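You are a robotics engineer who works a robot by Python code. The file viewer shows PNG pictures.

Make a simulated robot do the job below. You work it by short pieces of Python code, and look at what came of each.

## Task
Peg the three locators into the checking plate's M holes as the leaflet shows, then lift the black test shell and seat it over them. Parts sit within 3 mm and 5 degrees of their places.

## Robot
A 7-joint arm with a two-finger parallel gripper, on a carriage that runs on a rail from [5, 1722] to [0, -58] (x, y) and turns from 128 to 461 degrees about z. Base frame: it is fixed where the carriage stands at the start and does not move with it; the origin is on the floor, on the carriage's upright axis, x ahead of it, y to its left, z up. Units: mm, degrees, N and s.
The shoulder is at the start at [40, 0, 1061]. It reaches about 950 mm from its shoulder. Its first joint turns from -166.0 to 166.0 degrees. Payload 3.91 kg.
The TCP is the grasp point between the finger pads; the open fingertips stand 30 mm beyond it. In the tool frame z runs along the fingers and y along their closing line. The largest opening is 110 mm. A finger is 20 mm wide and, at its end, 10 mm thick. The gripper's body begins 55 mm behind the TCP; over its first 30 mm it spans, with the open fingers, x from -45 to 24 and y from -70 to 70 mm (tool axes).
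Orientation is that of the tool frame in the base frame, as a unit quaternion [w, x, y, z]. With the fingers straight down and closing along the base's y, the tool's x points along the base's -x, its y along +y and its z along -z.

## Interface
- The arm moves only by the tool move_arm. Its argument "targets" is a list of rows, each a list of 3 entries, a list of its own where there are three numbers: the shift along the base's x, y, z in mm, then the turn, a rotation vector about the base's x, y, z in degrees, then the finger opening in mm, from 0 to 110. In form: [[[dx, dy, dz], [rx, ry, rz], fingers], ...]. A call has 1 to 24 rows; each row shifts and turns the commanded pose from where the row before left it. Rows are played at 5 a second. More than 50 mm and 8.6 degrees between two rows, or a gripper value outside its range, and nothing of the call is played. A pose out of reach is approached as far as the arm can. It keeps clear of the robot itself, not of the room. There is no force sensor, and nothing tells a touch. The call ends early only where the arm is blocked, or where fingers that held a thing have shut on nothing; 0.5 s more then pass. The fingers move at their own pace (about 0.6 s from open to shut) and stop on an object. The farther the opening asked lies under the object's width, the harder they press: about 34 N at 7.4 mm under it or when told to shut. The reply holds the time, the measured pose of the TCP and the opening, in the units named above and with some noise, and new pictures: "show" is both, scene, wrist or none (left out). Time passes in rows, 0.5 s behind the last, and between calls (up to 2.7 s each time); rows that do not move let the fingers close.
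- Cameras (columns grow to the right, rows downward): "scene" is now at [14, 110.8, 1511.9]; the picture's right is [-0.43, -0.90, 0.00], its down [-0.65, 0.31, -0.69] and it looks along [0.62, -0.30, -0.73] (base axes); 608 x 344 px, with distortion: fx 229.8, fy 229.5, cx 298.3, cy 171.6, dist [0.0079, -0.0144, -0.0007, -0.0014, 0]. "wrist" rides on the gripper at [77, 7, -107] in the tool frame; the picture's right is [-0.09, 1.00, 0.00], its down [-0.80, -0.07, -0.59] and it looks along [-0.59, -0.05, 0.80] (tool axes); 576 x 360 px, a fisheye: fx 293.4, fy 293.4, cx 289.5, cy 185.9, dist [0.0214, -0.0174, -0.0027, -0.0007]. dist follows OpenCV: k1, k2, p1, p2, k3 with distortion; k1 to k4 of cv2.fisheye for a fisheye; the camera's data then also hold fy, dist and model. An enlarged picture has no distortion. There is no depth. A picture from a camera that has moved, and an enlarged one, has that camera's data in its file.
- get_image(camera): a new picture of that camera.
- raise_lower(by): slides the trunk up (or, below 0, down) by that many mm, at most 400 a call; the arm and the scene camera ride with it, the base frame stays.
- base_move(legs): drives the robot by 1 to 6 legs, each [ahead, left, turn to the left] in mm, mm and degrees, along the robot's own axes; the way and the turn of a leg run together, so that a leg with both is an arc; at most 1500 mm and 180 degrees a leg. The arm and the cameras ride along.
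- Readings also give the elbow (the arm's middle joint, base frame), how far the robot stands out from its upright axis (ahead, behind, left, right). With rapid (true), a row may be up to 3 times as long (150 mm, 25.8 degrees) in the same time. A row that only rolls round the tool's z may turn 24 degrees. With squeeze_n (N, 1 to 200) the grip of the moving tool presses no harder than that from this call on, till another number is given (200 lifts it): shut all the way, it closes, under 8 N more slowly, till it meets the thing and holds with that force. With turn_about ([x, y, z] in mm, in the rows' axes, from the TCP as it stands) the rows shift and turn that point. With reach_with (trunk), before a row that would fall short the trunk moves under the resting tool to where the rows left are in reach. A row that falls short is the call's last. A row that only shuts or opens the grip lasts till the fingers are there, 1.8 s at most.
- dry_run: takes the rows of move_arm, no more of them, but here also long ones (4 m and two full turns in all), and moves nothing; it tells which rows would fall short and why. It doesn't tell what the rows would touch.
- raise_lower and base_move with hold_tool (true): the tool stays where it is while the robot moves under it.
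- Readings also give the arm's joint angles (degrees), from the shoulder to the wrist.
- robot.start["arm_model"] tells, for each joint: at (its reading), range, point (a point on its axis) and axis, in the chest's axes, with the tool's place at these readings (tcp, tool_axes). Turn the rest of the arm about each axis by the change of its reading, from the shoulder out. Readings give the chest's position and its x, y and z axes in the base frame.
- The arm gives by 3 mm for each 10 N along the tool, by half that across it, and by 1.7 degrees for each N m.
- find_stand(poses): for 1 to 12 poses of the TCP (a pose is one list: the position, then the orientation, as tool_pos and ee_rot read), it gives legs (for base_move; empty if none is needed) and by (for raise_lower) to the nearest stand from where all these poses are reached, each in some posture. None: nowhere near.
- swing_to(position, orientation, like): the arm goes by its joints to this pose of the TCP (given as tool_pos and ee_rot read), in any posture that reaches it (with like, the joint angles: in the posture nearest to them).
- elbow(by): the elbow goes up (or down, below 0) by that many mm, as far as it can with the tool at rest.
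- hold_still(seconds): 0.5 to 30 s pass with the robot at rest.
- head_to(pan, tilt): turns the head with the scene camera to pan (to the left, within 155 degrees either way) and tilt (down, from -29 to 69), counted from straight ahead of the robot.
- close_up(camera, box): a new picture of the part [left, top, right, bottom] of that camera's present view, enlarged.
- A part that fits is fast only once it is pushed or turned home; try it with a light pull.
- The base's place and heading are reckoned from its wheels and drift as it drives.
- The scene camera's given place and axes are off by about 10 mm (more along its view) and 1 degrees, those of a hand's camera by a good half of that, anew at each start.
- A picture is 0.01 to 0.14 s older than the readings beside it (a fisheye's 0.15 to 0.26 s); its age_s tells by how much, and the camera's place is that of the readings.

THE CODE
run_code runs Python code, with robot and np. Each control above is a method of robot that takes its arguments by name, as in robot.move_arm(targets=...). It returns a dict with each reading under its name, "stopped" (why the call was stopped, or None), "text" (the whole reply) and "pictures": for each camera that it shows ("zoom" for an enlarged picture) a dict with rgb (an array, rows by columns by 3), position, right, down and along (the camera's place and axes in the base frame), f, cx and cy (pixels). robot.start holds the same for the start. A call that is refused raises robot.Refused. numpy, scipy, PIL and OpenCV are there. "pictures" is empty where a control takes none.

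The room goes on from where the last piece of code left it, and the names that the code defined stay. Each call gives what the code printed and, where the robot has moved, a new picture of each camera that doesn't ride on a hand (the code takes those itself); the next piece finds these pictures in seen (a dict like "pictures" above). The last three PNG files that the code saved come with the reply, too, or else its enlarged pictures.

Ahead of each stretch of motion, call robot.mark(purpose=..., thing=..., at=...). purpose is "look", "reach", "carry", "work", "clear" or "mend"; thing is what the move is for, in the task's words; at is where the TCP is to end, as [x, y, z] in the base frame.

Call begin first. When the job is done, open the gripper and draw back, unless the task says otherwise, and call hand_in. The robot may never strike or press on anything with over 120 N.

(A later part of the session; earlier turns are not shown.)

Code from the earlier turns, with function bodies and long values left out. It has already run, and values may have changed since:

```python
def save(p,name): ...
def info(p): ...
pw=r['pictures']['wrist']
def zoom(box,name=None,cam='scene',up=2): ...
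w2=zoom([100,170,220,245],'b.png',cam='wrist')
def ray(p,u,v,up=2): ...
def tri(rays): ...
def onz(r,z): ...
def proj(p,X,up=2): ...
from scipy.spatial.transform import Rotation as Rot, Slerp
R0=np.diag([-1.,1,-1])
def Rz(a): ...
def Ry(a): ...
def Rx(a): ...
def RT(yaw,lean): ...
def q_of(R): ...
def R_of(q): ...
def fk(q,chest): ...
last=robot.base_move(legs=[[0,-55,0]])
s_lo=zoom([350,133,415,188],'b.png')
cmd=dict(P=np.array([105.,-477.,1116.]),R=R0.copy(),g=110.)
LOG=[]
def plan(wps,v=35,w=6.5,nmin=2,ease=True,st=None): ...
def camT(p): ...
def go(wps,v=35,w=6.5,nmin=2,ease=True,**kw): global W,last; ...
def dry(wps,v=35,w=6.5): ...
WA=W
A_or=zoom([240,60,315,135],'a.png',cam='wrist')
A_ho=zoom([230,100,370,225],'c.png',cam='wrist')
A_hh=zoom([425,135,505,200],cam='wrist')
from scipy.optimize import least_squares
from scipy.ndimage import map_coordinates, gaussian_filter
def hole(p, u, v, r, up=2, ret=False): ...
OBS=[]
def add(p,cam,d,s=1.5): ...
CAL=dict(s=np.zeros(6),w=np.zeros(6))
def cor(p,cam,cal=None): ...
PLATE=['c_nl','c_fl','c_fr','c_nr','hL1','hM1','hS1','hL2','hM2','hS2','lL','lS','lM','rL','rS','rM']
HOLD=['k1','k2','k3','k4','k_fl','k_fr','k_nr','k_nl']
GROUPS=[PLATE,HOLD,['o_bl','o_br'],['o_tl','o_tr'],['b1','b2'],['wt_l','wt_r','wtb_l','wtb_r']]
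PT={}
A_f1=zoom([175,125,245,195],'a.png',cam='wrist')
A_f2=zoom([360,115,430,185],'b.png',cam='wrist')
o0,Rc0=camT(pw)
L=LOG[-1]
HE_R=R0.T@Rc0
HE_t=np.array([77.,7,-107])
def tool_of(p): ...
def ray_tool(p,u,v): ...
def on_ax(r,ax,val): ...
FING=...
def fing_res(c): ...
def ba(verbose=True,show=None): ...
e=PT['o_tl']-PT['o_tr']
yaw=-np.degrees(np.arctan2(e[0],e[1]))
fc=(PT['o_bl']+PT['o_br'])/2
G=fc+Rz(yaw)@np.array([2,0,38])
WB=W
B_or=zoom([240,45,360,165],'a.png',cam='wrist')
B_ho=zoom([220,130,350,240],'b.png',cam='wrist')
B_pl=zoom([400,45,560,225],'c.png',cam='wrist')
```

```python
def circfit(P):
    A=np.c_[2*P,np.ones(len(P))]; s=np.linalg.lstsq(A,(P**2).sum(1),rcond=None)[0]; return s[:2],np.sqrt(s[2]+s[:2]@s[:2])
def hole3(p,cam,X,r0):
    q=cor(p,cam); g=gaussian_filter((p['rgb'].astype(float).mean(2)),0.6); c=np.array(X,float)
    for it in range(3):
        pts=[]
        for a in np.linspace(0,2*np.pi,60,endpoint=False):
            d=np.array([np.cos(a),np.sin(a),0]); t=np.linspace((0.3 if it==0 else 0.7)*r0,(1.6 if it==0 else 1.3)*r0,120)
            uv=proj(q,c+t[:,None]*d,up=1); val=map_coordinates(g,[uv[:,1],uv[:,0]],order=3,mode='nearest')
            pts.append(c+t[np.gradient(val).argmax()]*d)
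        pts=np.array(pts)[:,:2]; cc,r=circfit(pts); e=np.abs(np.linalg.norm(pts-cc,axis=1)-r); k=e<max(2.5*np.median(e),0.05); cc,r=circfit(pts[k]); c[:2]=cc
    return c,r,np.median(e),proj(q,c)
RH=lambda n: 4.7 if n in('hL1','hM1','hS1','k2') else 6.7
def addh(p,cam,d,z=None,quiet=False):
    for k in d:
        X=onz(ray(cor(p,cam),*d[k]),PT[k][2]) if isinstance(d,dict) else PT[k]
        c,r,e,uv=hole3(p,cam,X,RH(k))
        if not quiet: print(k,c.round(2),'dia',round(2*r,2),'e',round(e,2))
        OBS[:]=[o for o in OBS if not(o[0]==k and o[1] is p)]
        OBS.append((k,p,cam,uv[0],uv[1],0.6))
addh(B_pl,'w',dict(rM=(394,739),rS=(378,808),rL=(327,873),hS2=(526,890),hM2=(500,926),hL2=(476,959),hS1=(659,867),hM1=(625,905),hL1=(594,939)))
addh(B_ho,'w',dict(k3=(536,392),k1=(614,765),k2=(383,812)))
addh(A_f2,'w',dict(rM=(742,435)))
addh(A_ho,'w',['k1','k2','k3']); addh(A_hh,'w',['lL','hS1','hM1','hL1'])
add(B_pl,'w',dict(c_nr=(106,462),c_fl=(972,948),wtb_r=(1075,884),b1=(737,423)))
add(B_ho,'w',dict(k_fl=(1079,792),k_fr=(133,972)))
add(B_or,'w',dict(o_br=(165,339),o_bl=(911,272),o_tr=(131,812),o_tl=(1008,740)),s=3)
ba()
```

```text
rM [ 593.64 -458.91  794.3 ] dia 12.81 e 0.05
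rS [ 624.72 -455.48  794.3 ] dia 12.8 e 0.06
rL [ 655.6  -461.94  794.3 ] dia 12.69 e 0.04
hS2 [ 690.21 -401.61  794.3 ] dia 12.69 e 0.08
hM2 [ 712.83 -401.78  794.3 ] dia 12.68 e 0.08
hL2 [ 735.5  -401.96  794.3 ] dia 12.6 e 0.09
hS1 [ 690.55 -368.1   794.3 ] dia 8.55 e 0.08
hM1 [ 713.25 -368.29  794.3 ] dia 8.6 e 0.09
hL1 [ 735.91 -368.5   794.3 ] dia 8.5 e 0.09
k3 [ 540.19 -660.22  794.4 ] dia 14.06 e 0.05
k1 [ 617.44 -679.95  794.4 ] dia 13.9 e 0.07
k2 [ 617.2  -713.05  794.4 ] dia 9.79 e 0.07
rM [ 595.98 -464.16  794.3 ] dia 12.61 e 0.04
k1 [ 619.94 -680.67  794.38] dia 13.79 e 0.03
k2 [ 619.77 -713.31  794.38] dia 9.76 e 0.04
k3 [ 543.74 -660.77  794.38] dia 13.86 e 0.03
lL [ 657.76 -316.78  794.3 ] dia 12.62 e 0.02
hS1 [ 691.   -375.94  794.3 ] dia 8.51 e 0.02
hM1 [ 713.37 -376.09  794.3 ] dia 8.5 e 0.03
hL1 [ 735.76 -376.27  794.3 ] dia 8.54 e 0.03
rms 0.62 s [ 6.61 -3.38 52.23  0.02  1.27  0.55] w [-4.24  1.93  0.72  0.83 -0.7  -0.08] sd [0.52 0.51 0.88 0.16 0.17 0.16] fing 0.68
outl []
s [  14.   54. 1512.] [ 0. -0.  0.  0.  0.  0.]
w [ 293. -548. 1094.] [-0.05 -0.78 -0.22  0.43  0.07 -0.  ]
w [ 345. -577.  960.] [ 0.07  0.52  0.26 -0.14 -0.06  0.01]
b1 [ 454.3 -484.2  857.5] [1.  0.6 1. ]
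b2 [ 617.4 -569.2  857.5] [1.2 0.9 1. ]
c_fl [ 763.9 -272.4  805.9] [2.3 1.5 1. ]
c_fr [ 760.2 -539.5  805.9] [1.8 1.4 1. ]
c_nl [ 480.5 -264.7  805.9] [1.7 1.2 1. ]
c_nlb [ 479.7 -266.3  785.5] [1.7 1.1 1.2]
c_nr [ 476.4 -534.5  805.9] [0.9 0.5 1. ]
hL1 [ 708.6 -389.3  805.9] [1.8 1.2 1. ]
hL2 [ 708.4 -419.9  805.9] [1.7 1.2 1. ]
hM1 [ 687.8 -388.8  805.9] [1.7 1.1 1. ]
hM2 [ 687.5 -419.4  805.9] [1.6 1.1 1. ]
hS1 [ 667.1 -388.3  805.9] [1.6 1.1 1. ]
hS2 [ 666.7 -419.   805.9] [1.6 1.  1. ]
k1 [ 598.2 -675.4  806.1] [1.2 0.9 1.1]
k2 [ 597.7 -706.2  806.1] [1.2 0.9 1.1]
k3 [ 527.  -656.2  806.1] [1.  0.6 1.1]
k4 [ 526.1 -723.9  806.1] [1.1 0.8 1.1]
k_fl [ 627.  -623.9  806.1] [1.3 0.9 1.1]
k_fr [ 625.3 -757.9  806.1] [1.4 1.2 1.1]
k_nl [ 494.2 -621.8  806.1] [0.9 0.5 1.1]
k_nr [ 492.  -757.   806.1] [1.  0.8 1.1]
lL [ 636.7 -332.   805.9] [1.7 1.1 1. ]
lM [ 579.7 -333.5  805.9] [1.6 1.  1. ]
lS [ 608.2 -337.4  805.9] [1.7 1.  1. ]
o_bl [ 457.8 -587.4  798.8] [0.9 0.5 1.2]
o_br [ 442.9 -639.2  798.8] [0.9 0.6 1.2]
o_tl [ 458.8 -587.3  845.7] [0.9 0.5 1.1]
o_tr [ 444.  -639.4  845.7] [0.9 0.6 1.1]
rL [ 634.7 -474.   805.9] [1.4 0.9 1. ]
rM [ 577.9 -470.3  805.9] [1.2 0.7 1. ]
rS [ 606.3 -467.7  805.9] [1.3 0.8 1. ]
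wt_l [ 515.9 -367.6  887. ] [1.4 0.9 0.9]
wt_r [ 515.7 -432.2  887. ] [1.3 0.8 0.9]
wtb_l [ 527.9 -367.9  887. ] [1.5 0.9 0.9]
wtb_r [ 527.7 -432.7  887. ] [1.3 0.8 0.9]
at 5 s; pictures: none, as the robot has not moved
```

```python
VS=np.array([.6,.6,.6,.25,.25,.25]); DIST=[]; VV={}
vkey=lambda p,cam:(cam,)+tuple(np.round(p['position'],1))+tuple(np.round(p['along'],3))
def cor(p,cam,view=True):
    c=CAL[cam]+(VV.get(vkey(p,cam),0) if view else 0); o,R=camT(p)
    o=o+R@c[:3]; R=R@Rot.from_rotvec(np.radians(c[3:])).as_matrix()
    q=dict(p); q.update(position=o,right=R[:,0],down=R[:,1],along=R[:,2]); return q
def ba(verbose=True,show=None):
    key=lambda o:vkey(o[1],o[2])
    names=sorted(n for n in set(o[0] for o in OBS) if len(set(key(o) for o in OBS if o[0]==n))>=2 or n in PLATE+HOLD)
    ob=[o for o in OBS if o[0] in names]
    views=list(dict.fromkeys(key(o) for o in ob))
    X0=[]
    for n in names:
        rs=[ray(cor(o[1],o[2]),o[3],o[4]) for o in ob if o[0]==n]
        X0.append(PT[n] if n in PT else (tri(rs)[0] if len(set(key(o) for o in ob if o[0]==n))>1 else onz(rs[0],800)))
    O=np.array([camT(o[1])[0] for o in ob]);RR=np.array([camT(o[1])[1] for o in ob])
    ci=np.array([0 if o[2]=='s' else 1 for o in ob]);ni=np.array([names.index(o[0]) for o in ob]);vi=np.array([views.index(key(o)) for o in ob])
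    F=np.array([o[1]['f'] for o in ob]);C=np.array([[o[1]['cx'],o[1]['cy']] for o in ob]);UV=(np.array([[o[3],o[4]] for o in ob])+.5)/2-.5;S=np.array([o[5] for o in ob])/2
    nv=len(views)
    def res(x):
        cal=x[:12].reshape(2,6); vv=x[12:12+6*nv].reshape(nv,6); X=x[12+6*nv:].reshape(-1,3)
        c=cal[ci]+vv[vi]
        d=np.einsum('nij,ni->nj',RR,X[ni]-O)-c[:,:3]
        d=Rot.from_rotvec(np.radians(c[:,3:])).inv().apply(d)
        r=((C+F[:,None]*d[:,:2]/d[:,2:])-UV)/S[:,None]
        ex=[cal[0]/[8,8,12,1,1,1],cal[1]/[5,5,6,.6,.6,.6],(vv/VS).ravel(),fing_res(cal[1])]
        for G in GROUPS:
            z=np.array([X[names.index(n),2] for n in G if n in names])
            if len(z): ex.append((z-z.mean())/0.05)
        for a,b,dd,s in DIST: ex.append([(np.linalg.norm(X[names.index(a)]-X[names.index(b)])-dd)/s])
        return np.concatenate([r.ravel()]+ex)
    sol=least_squares(res,np.r_[CAL['s'],CAL['w'],np.ravel([VV.get(v,np.zeros(6)) for v in views]),np.ravel(X0)],x_scale='jac')
    x=sol.x; CAL['s']=x[:6].copy();CAL['w']=x[6:12].copy()
    sd=np.sqrt(np.diag(np.linalg.pinv(sol.jac.T@sol.jac)))
    for i,n in enumerate(names): PT[n]=x[12+6*nv+3*i:12+6*nv+3*i+3].copy()
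    r=res(x)[:2*len(ob)].reshape(-1,2)
    print('cost',round(2*sol.cost,1),'rms',np.sqrt((r**2).mean()).round(2),'s',CAL['s'].round(2),'w',CAL['w'].round(2),'sd',sd[6:12].round(2),'fing',np.abs(fing_res(CAL['w'])).max().round(2))
    print('outl',[(o[0],np.array(key(o)[1:4]),rr.round(1)) for o,rr in zip(ob,r) if np.abs(rr).max()>3])
    for v,vv in zip(views,x[12:12+6*nv].reshape(nv,6)):
        VV[v]=vv.copy()
        if verbose: print(v[0],np.array(v[1:4]),vv.round(2))
    for i,n in enumerate(names):
        if (show is None and verbose) or (show and n in show): print(n,PT[n].round(1),sd[12+6*nv+3*i:12+6*nv+3*i+3].round(1))
SH=['o_bl','o_br','o_tl','o_tr','hM1','hM2','lM','rM','c_nlb','b1','b2']
ba(show=SH)
D=lambda a,b:round(float(np.linalg.norm(PT[a]-PT[b])),2)
print(D('c_nl','c_fl'),D('c_nr','c_fr'),D('c_nl','c_nr'),D('c_fl','c_fr'),D('k_fl','k_fr'),D('k_fl','k_nl'),D('hM1','hM2'),D('hL1','hS1'),D('k3','k4'),D('o_bl','o_br'),D('o_bl','o_tl'))
print(info(WA)['position'],info(A_or)['position'],info(A_f1)['position'],info(WB)['position'],info(B_or)['position'])
```

```text
cost 65.5 rms 0.43 s [ 6.65 -2.17 33.51  0.12  0.75  0.57] w [-4.76  1.09 -0.11  0.48 -0.51 -0.08] sd [0.82 0.59 0.86 0.19 0.27 0.2 ] fing 0.51
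outl []
s [  14.1   54.4 1511.9] [ 0.04 -0.01  0.08  0.01  0.05  0.04]
w [ 293.3 -548.1 1093.7] [-0.7  -1.08 -1.23  0.32  0.14  0.1 ]
w [ 345.4 -577.4  960.3] [ 0.84  0.94  1.21 -0.15 -0.15  0.05]
b1 [ 455.5 -483.3  857.1] [1.3 0.9 1.3]
b2 [ 622.1 -568.8  857.1] [2.  1.3 1.3]
c_nlb [ 482.2 -261.3  783.1] [2.3 2.  1.7]
hM1 [ 694.5 -385.   804.9] [2.6 2.  1.5]
hM2 [ 694.1 -416.3  804.9] [2.6 1.9 1.5]
lM [ 583.6 -329.1  804.9] [2.3 1.8 1.5]
o_bl [ 459.4 -587.2  798.1] [1.2 0.8 1.7]
o_br [ 444.4 -639.4  798.1] [1.2 0.9 1.7]
o_tl [ 459.7 -587.1  845.9] [1.2 0.8 1.4]
o_tr [ 444.8 -639.4  845.9] [1.1 0.9 1.4]
rM [ 581.8 -468.5  804.9] [1.8 1.3 1.5]
290.28 290.5 273.32 272.36 135.97 135.5 31.22 42.69 68.53 54.29 47.81
[ 293.3 -548.1 1093.7] [ 293.3 -548.1 1093.7] [ 293.3 -548.1 1093.7] [ 345.4 -577.4  960.3] [ 345.4 -577.4  960.3]
at 5 s; pictures: none, as the robot has not moved
```

```python
t1=zoom([220,130,350,240],cam='wrist')
r=robot.hold_still(seconds=0.5); print(r['text'])
t2=zoom([220,130,350,240],cam='wrist')
for p in (B_ho,t1,t2):
    print(p['position'],p['along'],p['age_s'],[hole3(p,'w',onz(ray(cor(p,'w'),*uv),805),RH(k))[3].round(1) for k,uv in dict(k3=(536,392),k1=(614,765),k2=(383,812)).items()])
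```

```text
clock: 5.8
tool_pos: [448.8, -612.9, 886.6]
ee_rot: [0.172, 0.133, 0.976, -0.023]
gripper_width: 80.8
joint angles: [57.6, 52.4, 0.1, 74.2, 20.6, 40.2, -56.3]
elbow: [215.8, -328.7, 1261.7]
trunk travel left (down, up): [-506.0, 84.0]
robot x, y, heading: [-1.1, -57.7, -0.1]
stands out: [480.0, 209.0, 1988.0, 612.0]
chest position: [0.4, -56.2, 1060.7]
chest axes: [[1.0, 0.0, 0.0], [0.0, 1.0, 0.0], [0.0, 0.0, 1.0]]
head pan, tilt: [-25.7, 46.5]
[ 345.4 -577.4  960.3] [ 0.7882 -0.2742 -0.5511] 0.238 [array([535.5, 393. ]), array([613.5, 765.5]), array([383.7, 812.2])]
[ 345.4 -577.4  960.3] [ 0.7882 -0.2742 -0.5511] 0.238 [array([535.4, 393. ]), array([613.4, 765.4]), array([383.6, 812.2])]
[ 345.7 -577.2  960. ] [ 0.7882 -0.2742 -0.551 ] 0.216 [array([539.6, 397.1]), array([617.5, 768.9]), array([386.8, 815.3])]
at 6 s; pictures: scene, 050_zoom.png, 052_zoom.png
```

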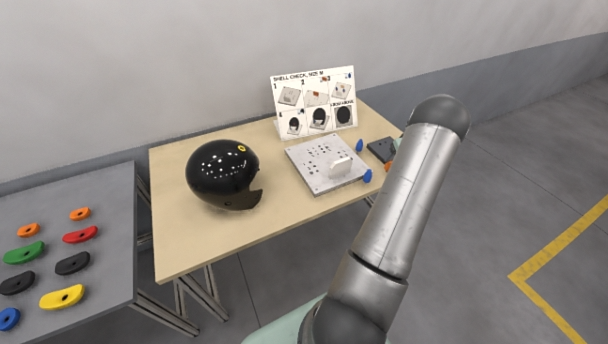

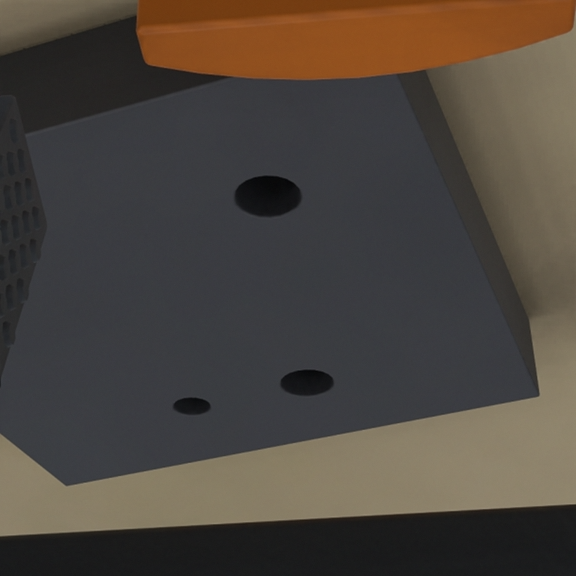

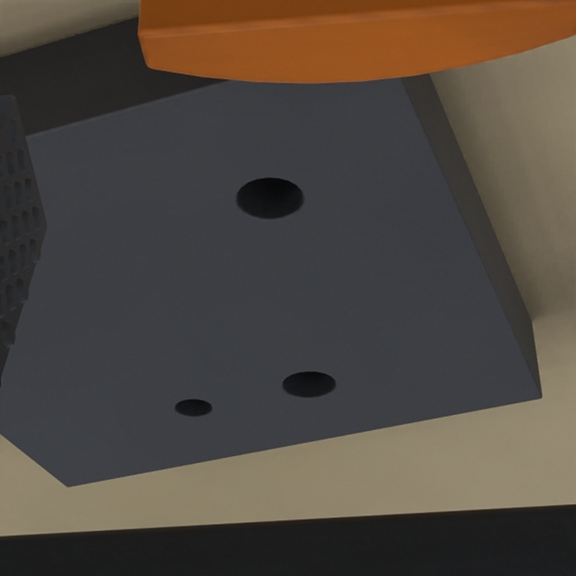

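```python
LOOSE={vkey(A_or,'w'):np.array([4,4,4,.7,.7,.7]),vkey(B_or,'w'):np.array([2,2,2,.3,.3,.3])}
VS=np.array([.4,.4,.4,.06,.06,.06])
def ba(verbose=True,show=None):
    key=lambda o:vkey(o[1],o[2])
    names=sorted(n for n in set(o[0] for o in OBS) if len(set(key(o) for o in OBS if o[0]==n))>=2 or n in PLATE+HOLD)
    ob=[o for o in OBS if o[0] in names]
    views=list(dict.fromkeys(key(o) for o in ob))
    X0=[]
    for n in names:
        rs=[ray(cor(o[1],o[2]),o[3],o[4]) for o in ob if o[0]==n]
        X0.append(PT[n] if n in PT else (tri(rs)[0] if len(set(key(o) for o in ob if o[0]==n))>1 else onz(rs[0],800)))
    O=np.array([camT(o[1])[0] for o in ob]);RR=np.array([camT(o[1])[1] for o in ob])
    ci=np.array([0 if o[2]=='s' else 1 for o in ob]);ni=np.array([names.index(o[0]) for o in ob]);vi=np.array([views.index(key(o)) for o in ob])
    F=np.array([o[1]['f'] for o in ob]);C=np.array([[o[1]['cx'],o[1]['cy']] for o in ob]);UV=(np.array([[o[3],o[4]] for o in ob])+.5)/2-.5;S=np.array([o[5] for o in ob])/2
    nv=len(views); vs=np.array([LOOSE.get(v,VS) for v in views])
    def res(x):
        cal=x[:12].reshape(2,6); vv=x[12:12+6*nv].reshape(nv,6); X=x[12+6*nv:].reshape(-1,3)
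        c=cal[ci]+vv[vi]
        d=np.einsum('nij,ni->nj',RR,X[ni]-O)-c[:,:3]
        d=Rot.from_rotvec(np.radians(c[:,3:])).inv().apply(d)
        r=((C+F[:,None]*d[:,:2]/d[:,2:])-UV)/S[:,None]
        ex=[cal[0]/[8,8,12,1,1,1],cal[1]/[5,5,6,.6,.6,.6],(vv/vs).ravel(),fing_res(cal[1])]
        for G in GROUPS:
            z=np.array([X[names.index(n),2] for n in G if n in names])
            if len(z): ex.append((z-z.mean())/0.05)
        for a,b,dd,s in DIST: ex.append([(np.linalg.norm(X[names.index(a)]-X[names.index(b)])-dd)/s])
        return np.concatenate([r.ravel()]+ex)
    sol=least_squares(res,np.r_[CAL['s'],CAL['w'],np.ravel([VV.get(v,np.zeros(6)) for v in views]),np.ravel(X0)],x_scale='jac')
    x=sol.x; CAL['s']=x[:6].copy();CAL['w']=x[6:12].copy()
    sd=np.sqrt(np.diag(np.linalg.pinv(sol.jac.T@sol.jac)))
    for i,n in enumerate(names): PT[n]=x[12+6*nv+3*i:12+6*nv+3*i+3].copy()
    r=res(x)[:2*len(ob)].reshape(-1,2)
    print('cost',round(2*sol.cost,1),'rms',np.sqrt((r**2).mean()).round(2),'s',CAL['s'].round(2),'w',CAL['w'].round(2),'sd',sd[6:12].round(2),'fing',np.abs(fing_res(CAL['w'])).max().round(2))
    print('outl',[(o[0],np.array(key(o)[1:4]),rr.round(1)) for o,rr in zip(ob,r) if np.abs(rr).max()>3])
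    for v,vv in zip(views,x[12:12+6*nv].reshape(nv,6)):
        VV[v]=vv.copy()
        if verbose: print(v[0],np.array(v[1:4]),vv.round(2))
    for i,n in enumerate(names):
        if (show is None and verbose) or (show and n in show): print(n,PT[n].round(1),sd[12+6*nv+3*i:12+6*nv+3*i+3].round(1))
B2_or=zoom([240,45,360,165],'a.png',cam='wrist')
B2_pl=zoom([445,130,545,220],cam='wrist')
addh(t2,'w',dict(k3=(539,397),k1=(617,769),k2=(387,815)),quiet=True)
VV[vkey(t2,'w')]=VV[vkey(B_or,'w')].copy()
addh(B2_pl,'w',['rM','rS','rL','hS2','hM2','hL2','hS1','hM1','hL1'])
DIST[:]=[('c_nl','c_fl',300,2),('c_nl','c_nr',280,2)]
ba(show=SH)
print(D('c_nl','c_fl'),D('c_nr','c_fr'),D('c_nl','c_nr'),D('c_fl','c_fr'),D('k_fl','k_fr'),D('k_fl','k_nl'),D('hM1','hM2'),D('hL1','hS1'),D('k3','k4'),D('o_bl','o_br'),D('o_bl','o_tl'))
```

```text
rM [ 583.09 -466.88  804.94] dia 12.19 e 0.02
rS [ 612.47 -463.91  804.94] dia 12.17 e 0.03
rL [ 641.67 -470.31  804.94] dia 12.12 e 0.04
hS2 [ 674.72 -413.81  804.94] dia 12.1 e 0.05
hM2 [ 696.15 -414.2   804.94] dia 12.08 e 0.06
hL2 [ 717.55 -414.59  804.94] dia 12.08 e 0.06
hS1 [ 675.19 -382.34  804.94] dia 8.23 e 0.05
hM1 [ 696.65 -382.74  804.93] dia 8.2 e 0.06
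hL1 [ 718.08 -383.14  804.93] dia 8.2 e 0.06
cost 37.3 rms 0.39 s [3.9  2.61 5.81 0.17 0.27 0.36] w [-5.17  0.17 -0.21  0.15 -0.36 -0.22] sd [0.77 0.4  0.86 0.11 0.26 0.18] fing 0.22
outl []
s [  14.1   54.4 1511.9] [0.01 0.01 0.01 0.   0.   0.  ]
w [ 293.3 -548.1 1093.7] [-1.62 -0.68 -6.76  0.45  0.4   0.06]
w [ 345.4 -577.4  960.3] [ 0.38  0.82 -0.62  0.1   0.08  0.05]
w [ 345.7 -577.2  960. ] [ 0.01 -0.03  0.09 -0.01 -0.01 -0.  ]
b1 [ 455.3 -480.2  855. ] [1.2 0.8 1. ]
b2 [ 627.4 -566.5  855. ] [1.7 1.1 1. ]
c_nlb [ 481.5 -251.6  778.6] [2.2 1.7 1.4]
hM1 [ 701.1 -376.9  801.5] [2.2 1.7 1.1]
hM2 [ 700.9 -409.   801.5] [2.1 1.6 1.1]
lM [ 586.2 -320.3  801.5] [2.1 1.5 1.1]
o_bl [ 460.2 -586.5  794.4] [1.1 0.6 1.3]
o_br [ 445.2 -640.1  794.4] [1.  0.7 1.3]
o_tl [ 460.2 -586.4  843.7] [1.1 0.6 1.1]
o_tr [ 445.2 -640.   843.7] [1.1 0.7 1.1]
rM [ 585.2 -463.7  801.5] [1.6 1.  1.1]
299.55 299.63 280.52 280.43 139.83 139.81 32.12 44.14 70.39 55.65 49.29
at 6 s; pictures: a.png
```

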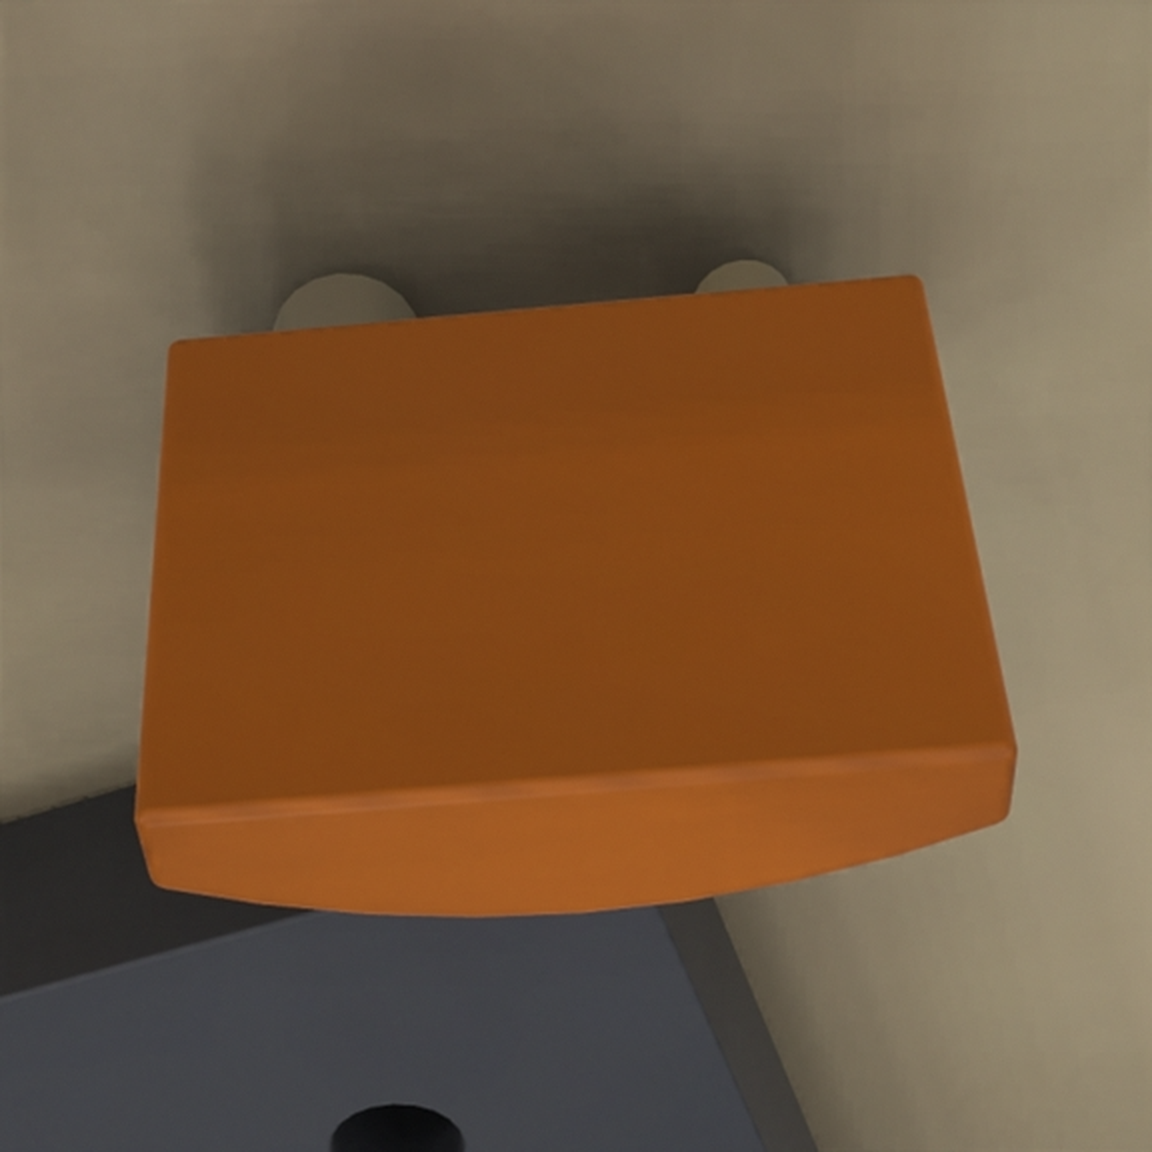

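```python
DIST[:]=[('c_nl','c_fl',300,.5),('c_nl','c_nr',280,.5),('k_fl','k_fr',140,.4),('hL1','hS1',44,.15),('hM1','hM2',32,.1)]
ba(verbose=False,show=SH)
def arc(p,cam,X,r0,a0,a1,R=np.eye(3),sign=-1,fixr=None):
    q=cor(p,cam); g=gaussian_filter((p['rgb'].astype(float).mean(2)),0.7); c=np.array(X,float)
    for it in range(4):
        pts=[]
        for a in np.radians(np.linspace(a0,a1,40)):
            d=R@np.array([np.cos(a),np.sin(a),0]); w=2 if it==0 else 0.8; t=np.linspace(r0-w,r0+w,120)
            uv=proj(q,c+t[:,None]*d,up=1); val=map_coordinates(g,[uv[:,1],uv[:,0]],order=3,mode='nearest')
            pts.append(t[(sign*np.gradient(val)).argmax()]*np.array([np.cos(a),np.sin(a)]))
        pts=np.array(pts)
        s=least_squares(lambda x:np.linalg.norm(pts-x,axis=1)-r0,[0,0],loss='soft_l1',f_scale=0.05)
        c=c+R@np.r_[s.x,0]
    s2=least_squares(lambda x:np.linalg.norm(pts-x[:2],axis=1)-x[2],[0,0,r0],loss='soft_l1',f_scale=0.05)
    return c,np.median(np.abs(s.fun)),s2.x[2]
e=PT['o_tl']-PT['o_tr']+PT['o_bl']-PT['o_br']; yaw=-np.degrees(np.arctan2(e[0],e[1])); fc=(PT['o_bl']+PT['o_br'])/2; Ro=Rz(yaw); print(yaw,fc)
for p,tops in ((A_or,[(395,323),(774,336)]),(B2_or,[(343,273),(744,260)])):
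  for zt in (778.5,779.5,780.5):
    for uv,r0 in zip(tops,(6,4)):
        X=onz(ray(cor(p,'w'),*uv),zt)+Ro@[r0,0,0]
        c,e,rf=arc(p,'w',X,r0,140,220,Ro); print(zt,r0,(Ro.T@(c-fc)).round(2),round(e,3),round(rf,2))
q=cor(s_lo,'s')
for uv in [(650,482),(624,438),(642,386),(686,363),(692,378)]:
    o,d=ray(q,*uv); print(on_ax((Ro.T@(o-fc),Ro.T@d),1,28))
```

```text
cost 38.7 rms 0.4 s [4.54 2.98 6.4  0.2  0.25 0.37] w [-5.11  0.13 -0.21  0.14 -0.38 -0.22] sd [0.76 0.38 0.86 0.1  0.26 0.18] fing 0.22
outl []
b1 [ 455.3 -480.2  855.1] [1.1 0.7 0.9]
b2 [ 627.3 -566.5  855.1] [1.1 1.1 0.9]
c_nlb [ 481.5 -252.   778.6] [2.2 0.9 1.1]
hM1 [ 701.  -377.1  801.6] [1.6 1.4 0.8]
hM2 [ 700.8 -409.2  801.6] [1.5 1.4 0.8]
lM [ 586.1 -320.6  801.6] [1.8 1.  0.8]
o_bl [ 460.2 -586.5  794.5] [0.9 0.6 1.1]
o_br [ 445.1 -640.   794.5] [0.9 0.7 1.1]
o_tl [ 460.1 -586.4  843.8] [0.9 0.6 1. ]
o_tr [ 445.1 -640.   843.8] [0.9 0.7 1. ]
rM [ 585.1 -463.9  801.6] [1.2 0.9 0.8]
-15.65141530246456 [ 452.6671845  -613.26534522  794.52901995]
778.5 6 [ 12.28 -16.15 -16.03] 0.02 6.07
778.5 4 [ 12.28  15.93 -16.03] 0.008 4.04
779.5 6 [ 11.7  -16.06 -15.03] 0.019 6.04
779.5 4 [ 11.7   15.92 -15.03] 0.008 4.02
780.5 6 [ 11.13 -15.96 -14.03] 0.019 6.04
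780.5 4 [ 11.12  15.91 -14.03] 0.008 4.02
778.5 6 [ 12.24 -16.16 -16.03] 0.019 6.06
778.5 4 [ 12.26  15.99 -16.03] 0.007 4.0
779.5 6 [ 11.59 -16.06 -15.03] 0.019 6.04
779.5 4 [ 11.59  15.91 -15.03] 0.008 3.99
780.5 6 [ 10.94 -15.97 -14.03] 0.018 5.99
780.5 4 [ 10.93  15.82 -14.03] 0.007 3.96
[-0.6 28.   0.2]
[20.1 28.   0.8]
[21.  28.  25.1]
[ 4.5 28.  51.6]
[-1.  28.  49.9]
at 6 s; pictures: none, as the robot has not moved
```

```python
W=robot.get_image(camera='wrist')['pictures']['wrist']
def resync():
    P,R=tool_of(W); cmd['P']=P.copy(); cmd['R']=R.copy()
def go(wps,v=35,w=6.5,nmin=2,ease=True,tail=None,rest=1,pre=None,**kw):
    global last,W
    if wps: rows,end=plan(wps,v,w,nmin,ease)
    else: rows,end=[],dict(cmd)
    for g in (tail or []): rows.append([[0,0,0],[0,0,0],g]); end['g']=g
    rows+= [[[0,0,0],[0,0,0],end['g']]]*rest
    assert len(rows)<=24,len(rows)
    last=robot.move_arm(targets=rows,**kw)
    cmd.update(end)
    W=robot.get_image(camera='wrist')['pictures']['wrist']
    P,R=tool_of(W)
    LOG.append(dict(cmd=dict(cmd),P=np.array(last['tool_pos']),R=R_of(last['ee_rot']),cam=camT(W),q=last['joint angles'],W=W))
    print(len(rows),'rows; stopped:',last['stopped'],'| pos',P.round(1),'err',(P-cmd['P']).round(1),'rot err',Rot.from_matrix(R@cmd['R'].T).as_rotvec(degrees=True).round(2),'g',last['gripper_width'],'q',last['joint angles'],'chest',last['chest position'])
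resync()
G=fc+Ro@[3.5,0,36.5]; print(G)
robot.mark(purpose='reach',thing='orange locator',at=G.round(0).tolist())
go([(G,RT(yaw,20),66)],v=20)
C_or=zoom([190,70,400,260],'a.png',cam='wrist')
P,Rt=tool_of(W)
print([ (Rt.T@(PT[k]-P)).round(1) for k in ['o_bl','o_br','o_tl','o_tr']])
print([proj(cor(C_or,'w'),PT[k]).round(0) for k in ['o_bl','o_br','o_tl','o_tr']])
```

```text
[ 456.0374075  -614.2095893   831.02901995]
6 rows; stopped: None | pos [ 458.5 -613.4  832.8] err [2.5 0.8 1.8] rot err [-0.09  0.02  0.04] g 65.1 q [57.5, 57.9, 1.0, 72.5, 21.0, 36.3, -57.1] chest [0.3, -56.2, 1060.7]
[array([18.4, 26.4, 34. ]), array([ 18.5, -29.2,  34.1]), array([  1.6,  26.4, -12.3]), array([  1.6, -29.2, -12.2])]
[array([847., 323.]), array([302., 366.]), array([931., 736.]), array([262., 779.])]
at 7 s; pictures: scene, a.png
```

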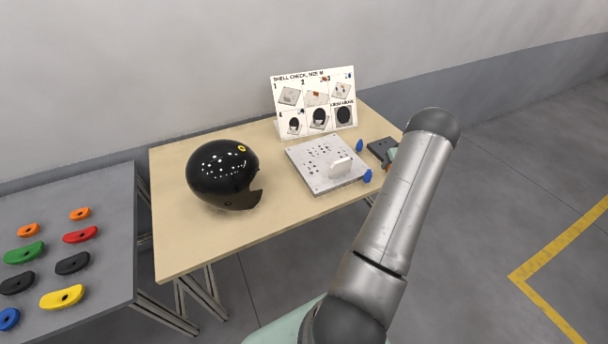

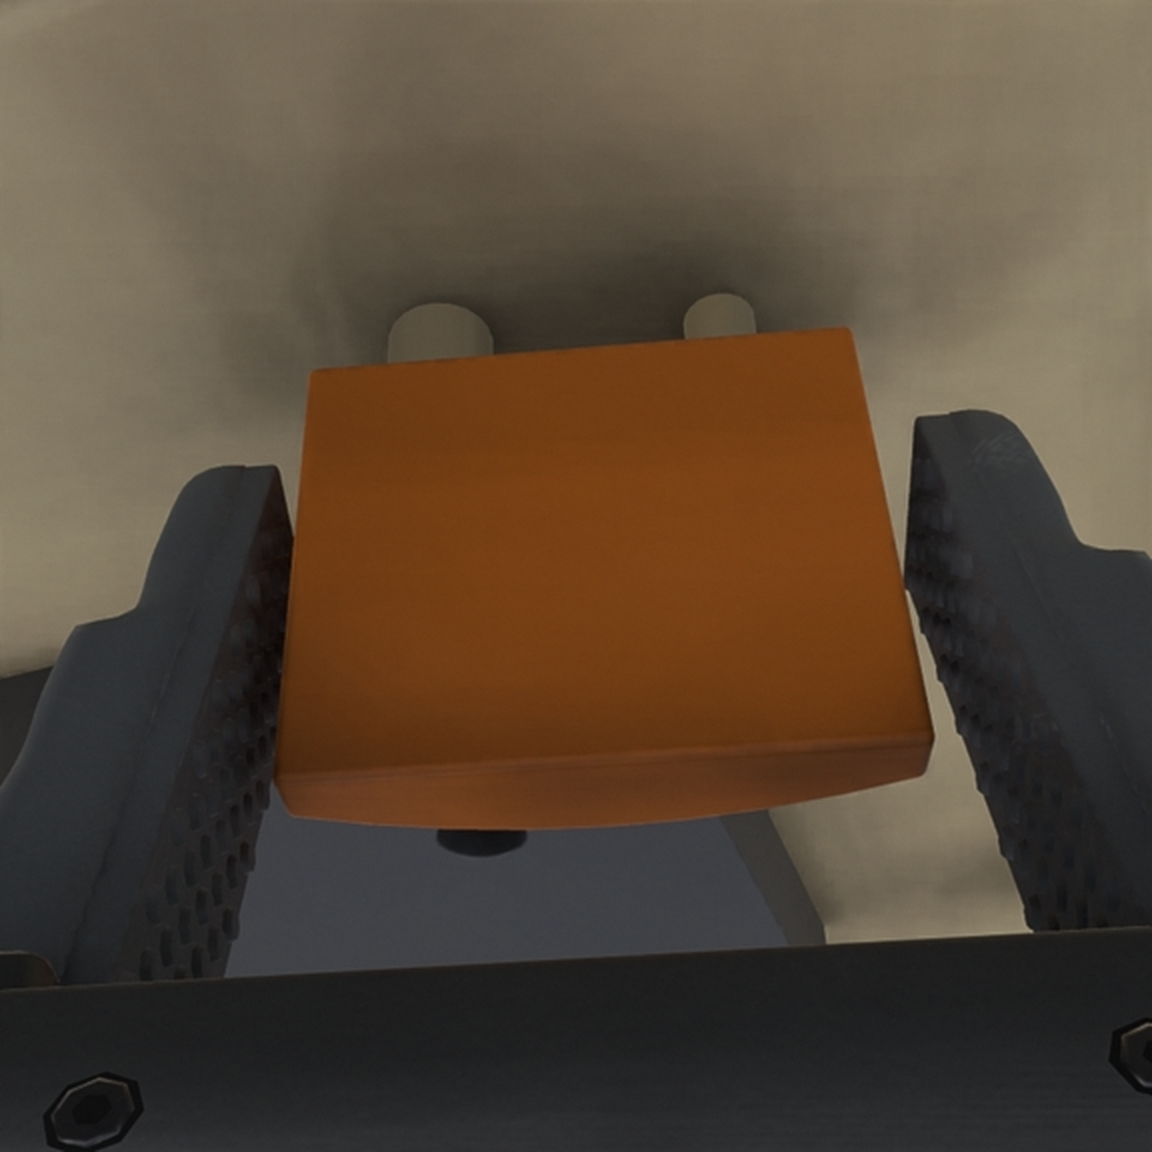

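```python
add(C_or,'w',dict(o_bl=(851,326),o_br=(310,370),o_tl=(935,736),o_tr=(274,779)),s=2.5)
for zt in (777.5,778.5,779.5,780.5):
    for uv,r0 in zip([(440,303),(720,294)],(6,4)):
        X=onz(ray(cor(C_or,'w'),*uv),zt)+Ro@[r0,0,0]
        c,e,rf=arc(C_or,'w',X,r0,120,240,Ro); print(zt,r0,(Ro.T@(c-fc)).round(2),round(e,3),round(rf,2))
robot.mark(purpose='reach',thing='orange locator',at=G.round(0).tolist())
go([(cmd['P']+Ro@[-1.5,-0.8,-2],cmd['R'],62)],nmin=1,tail=[44],rest=2)
D_or=zoom([190,70,400,260],'a.png',cam='wrist')
```

```text
777.5 6 [ 13.8  -15.74 -17.03] 0.02 6.07
777.5 4 [ 13.79  16.58 -17.03] 0.02 4.05
778.5 6 [ 12.95 -15.59 -16.03] 0.017 6.03
778.5 4 [ 12.92  16.48 -16.03] 0.009 4.02
779.5 6 [ 12.1  -15.44 -15.03] 0.013 5.98
779.5 4 [ 12.05  16.38 -15.03] 0.007 3.99
780.5 6 [ 11.24 -15.29 -14.03] 0.02 5.93
780.5 4 [ 11.18  16.28 -14.03] 0.02 3.95
5 rows; stopped: None | pos [ 453.  -613.7  831.4] err [-1.4  0.9  2.4] rot err [-0.14  0.16  0.01] g 55.4 q [57.8, 58.0, 1.1, 72.8, 21.0, 36.0, -57.4] chest [0.4, -56.2, 1060.7]
at 9 s; pictures: scene, a.png
```

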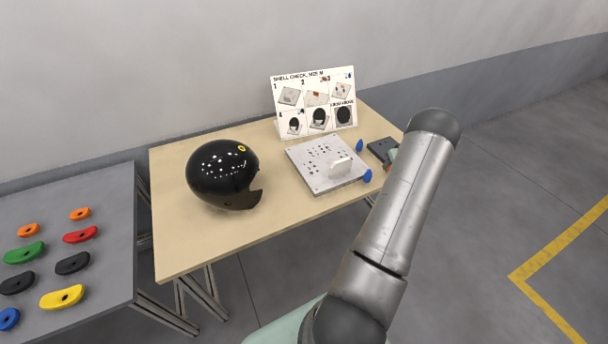

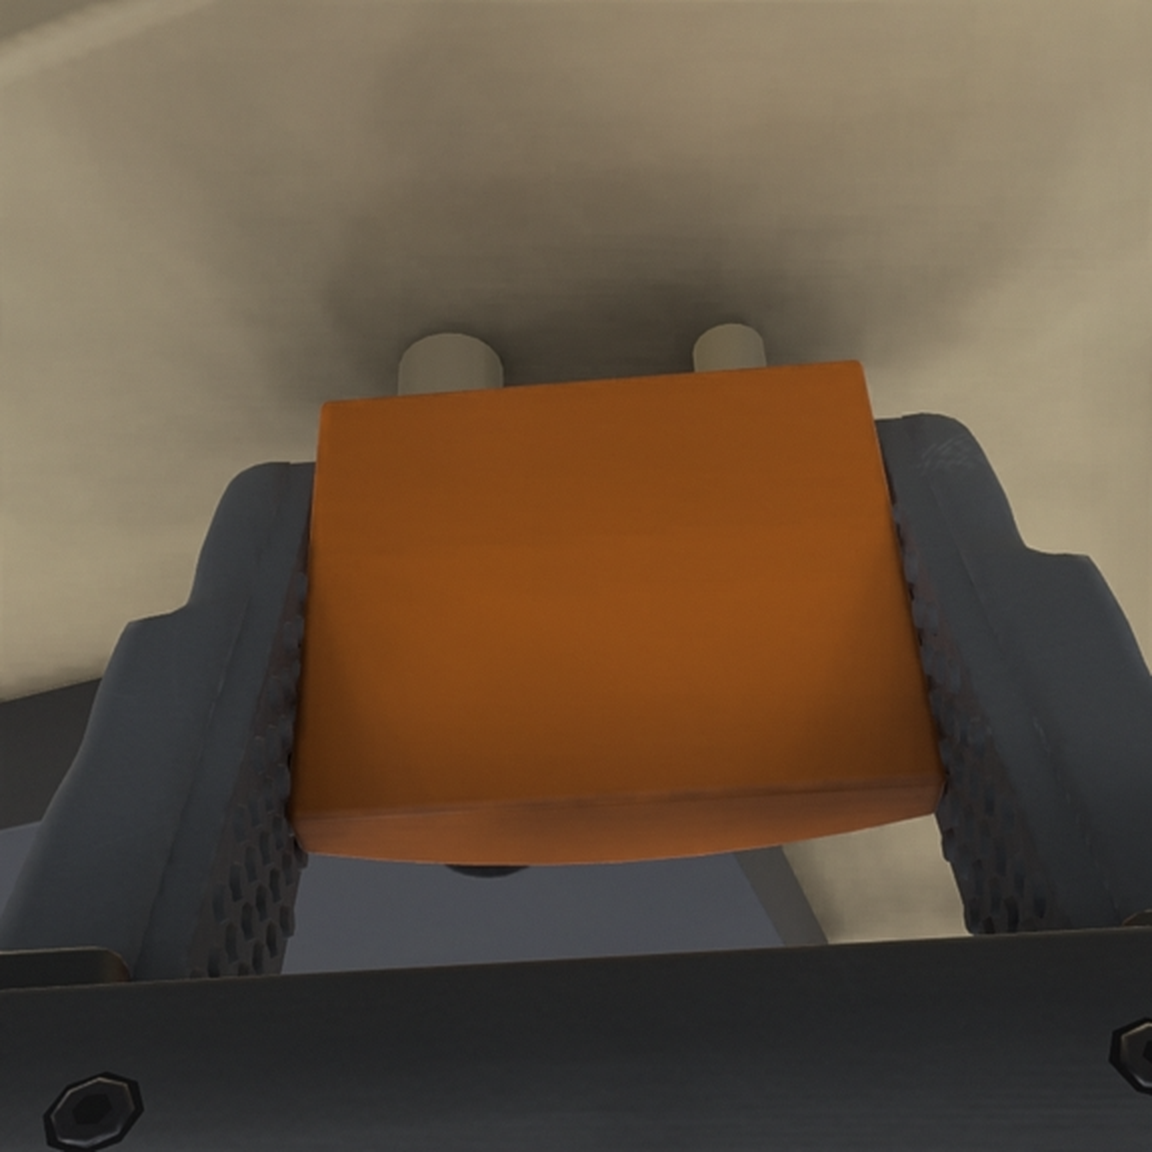

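```python
def plate_yaw():
    a=PT['c_fl']-PT['c_nl']+PT['c_fr']-PT['c_nr']; b=PT['c_nl']-PT['c_nr']+PT['c_fl']-PT['c_fr']
    return (np.degrees(np.arctan2(a[1],a[0]))-np.degrees(np.arctan2(b[0],b[1])))/2
yp=plate_yaw(); print(yp)
Pg,Rg=tool_of(W); rel=Ro.T@(Pg-fc)-[11.8,0.3,-15]; print(rel)
H=(PT['hM1']+PT['hM2'])/2
T=H+Rz(yp)@rel
wps=[(cmd['P']+[3,2,45],RT(yaw,20),44),([540,-530,925],RT(-10,20),44),(T+[-25,-22,58],RT(yp-1,20),44),(T+[0,0,16],RT(yp,20),44)]
dry(wps+[(T+[0,0,-18],RT(yp,20),44)])
robot.mark(purpose='carry',thing='orange locator',at=(T+[0,0,-15]).round(0).tolist())
go(wps,v=32,rest=2)
save(W,'a.png')
E_or=zoom([220,50,370,200],'b.png',cam='wrist')
```

```text
-0.446539565889464
[-11.3450851   -0.62882989  51.85504443]
14 every row is in reach
16 rows; stopped: None | pos [ 689.1 -391.6  869.7] err [-0.4  2.1  0.2] rot err [-0.12  0.17 -0.22] g 55.4 q [30.0, 58.9, 0.2, 63.7, 14.3, 40.8, -38.7] chest [0.4, -56.2, 1060.7]
at 12 s; pictures: scene, a.png, b.png
```

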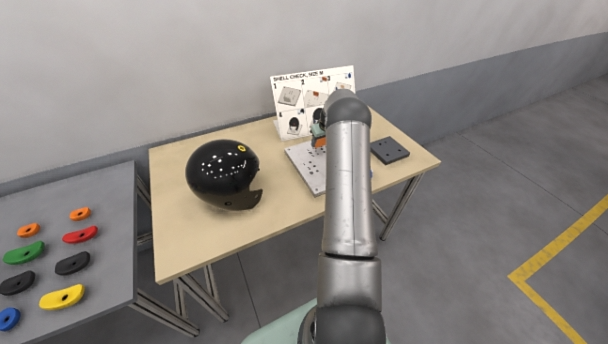

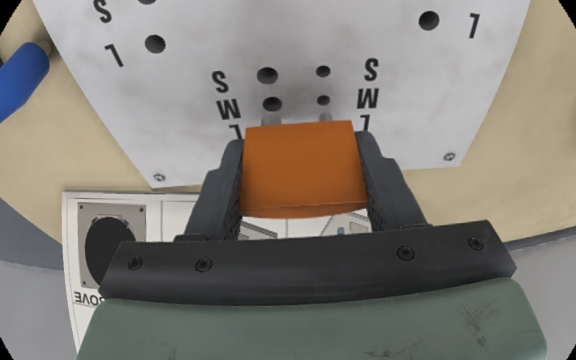

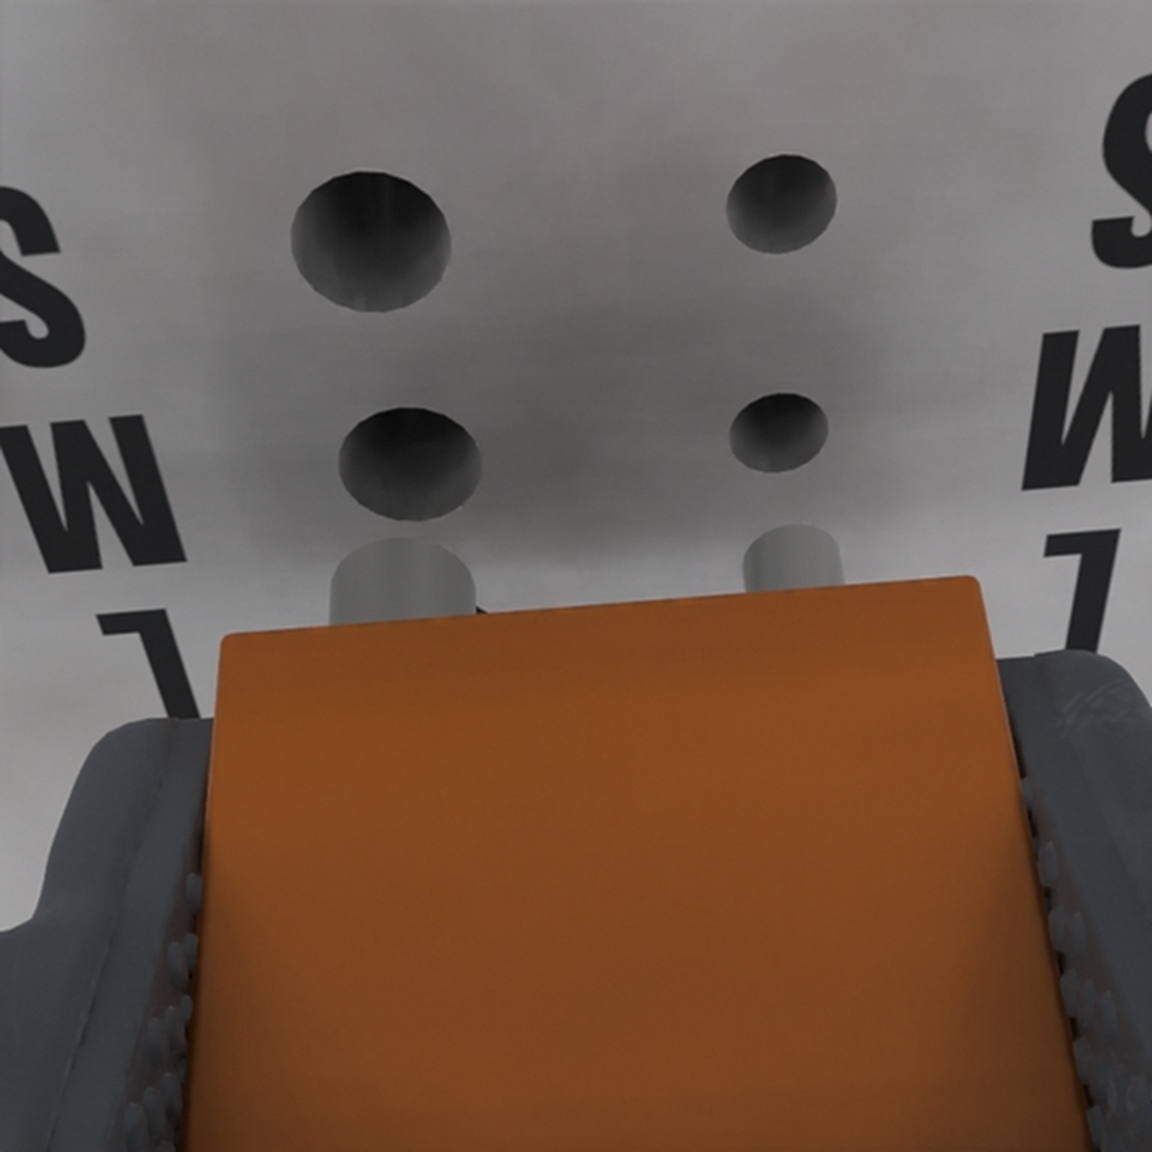

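```python
E_l=zoom([400,0,470,60],cam='wrist'); E_r=zoom([120,10,190,80],cam='wrist')
E_c1=zoom([420,130,490,200],'a.png',cam='wrist',up=1); E_c2=zoom([120,150,190,220],'b.png',cam='wrist',up=1)
addh(E_or,'w',dict(hS2=(371,241),hM2=(410,464),hS1=(781,204),hM1=(779,432)))
addh(E_l,'w',['lL']); addh(E_r,'w',['rL'])
ba(show=SH)
print(proj(cor(E_c1,'w'),PT['c_fl'],1),proj(cor(E_c2,'w'),PT['c_fr'],1))
sE=zoom([295,125,345,160],'c.png')
```

```text
hS2 [ 676.79 -407.42  801.6 ] dia 12.5 e 0.03
hM2 [ 698.86 -407.59  801.6 ] dia 12.48 e 0.03
hS1 [ 677.01 -375.28  801.6 ] dia 8.5 e 0.02
hM1 [ 699.08 -375.46  801.6 ] dia 8.5 e 0.01
lL [ 644.31 -316.78  801.61] dia 12.53 e 0.02
rL [ 643.27 -465.46  801.61] dia 12.53 e 0.03
cost 46.5 rms 0.39 s [ 9.84  4.99  5.45  0.2  -0.03  0.07] w [-6.14  0.1  -0.06  0.14 -0.03 -0.42] sd [0.37 0.37 0.84 0.09 0.1  0.07] fing 0.4
outl []
s [  14.1   54.4 1511.9] [ 0.02  0.01  0.01  0.   -0.    0.  ]
w [ 293.3 -548.1 1093.7] [-1.98 -0.77 -6.55  0.45  0.39 -0.  ]
w [ 345.4 -577.4  960.3] [ 0.53  0.9  -0.52  0.1   0.09  0.03]
w [ 345.7 -577.2  960. ] [ 0.18  0.06  0.17 -0.    0.   -0.02]
w [ 355.5 -577.2  907. ] [-0.33 -0.07 -0.37  0.01 -0.02  0.  ]
w [ 580.5 -383.2  944.2] [ 0.11  0.01  0.31 -0.01  0.01  0.  ]
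b1 [ 454.4 -480.3  855.1] [0.8 0.5 0.7]
b2 [ 626.9 -565.3  855.1] [0.9 0.5 0.7]
c_nlb [ 478.9 -252.1  778.8] [0.9 0.7 1. ]
hM1 [ 699.  -375.5  801.8] [0.8 0.5 0.7]
hM2 [ 699.  -407.5  801.8] [0.8 0.5 0.7]
lM [ 583.8 -319.8  801.8] [0.8 0.6 0.7]
o_bl [ 460.1 -586.5  794.5] [0.8 0.5 0.9]
o_br [ 445.5 -640.   794.6] [0.8 0.6 0.9]
o_tl [ 460.2 -586.5  843.5] [0.8 0.5 0.8]
o_tr [ 445.7 -640.1  843.5] [0.8 0.5 0.8]
rM [ 583.9 -463.   801.7] [0.7 0.4 0.7]
[287.09933055 305.39447753] [281.59547884 305.16867396]
at 12 s; pictures: a.png, b.png, c.png
```

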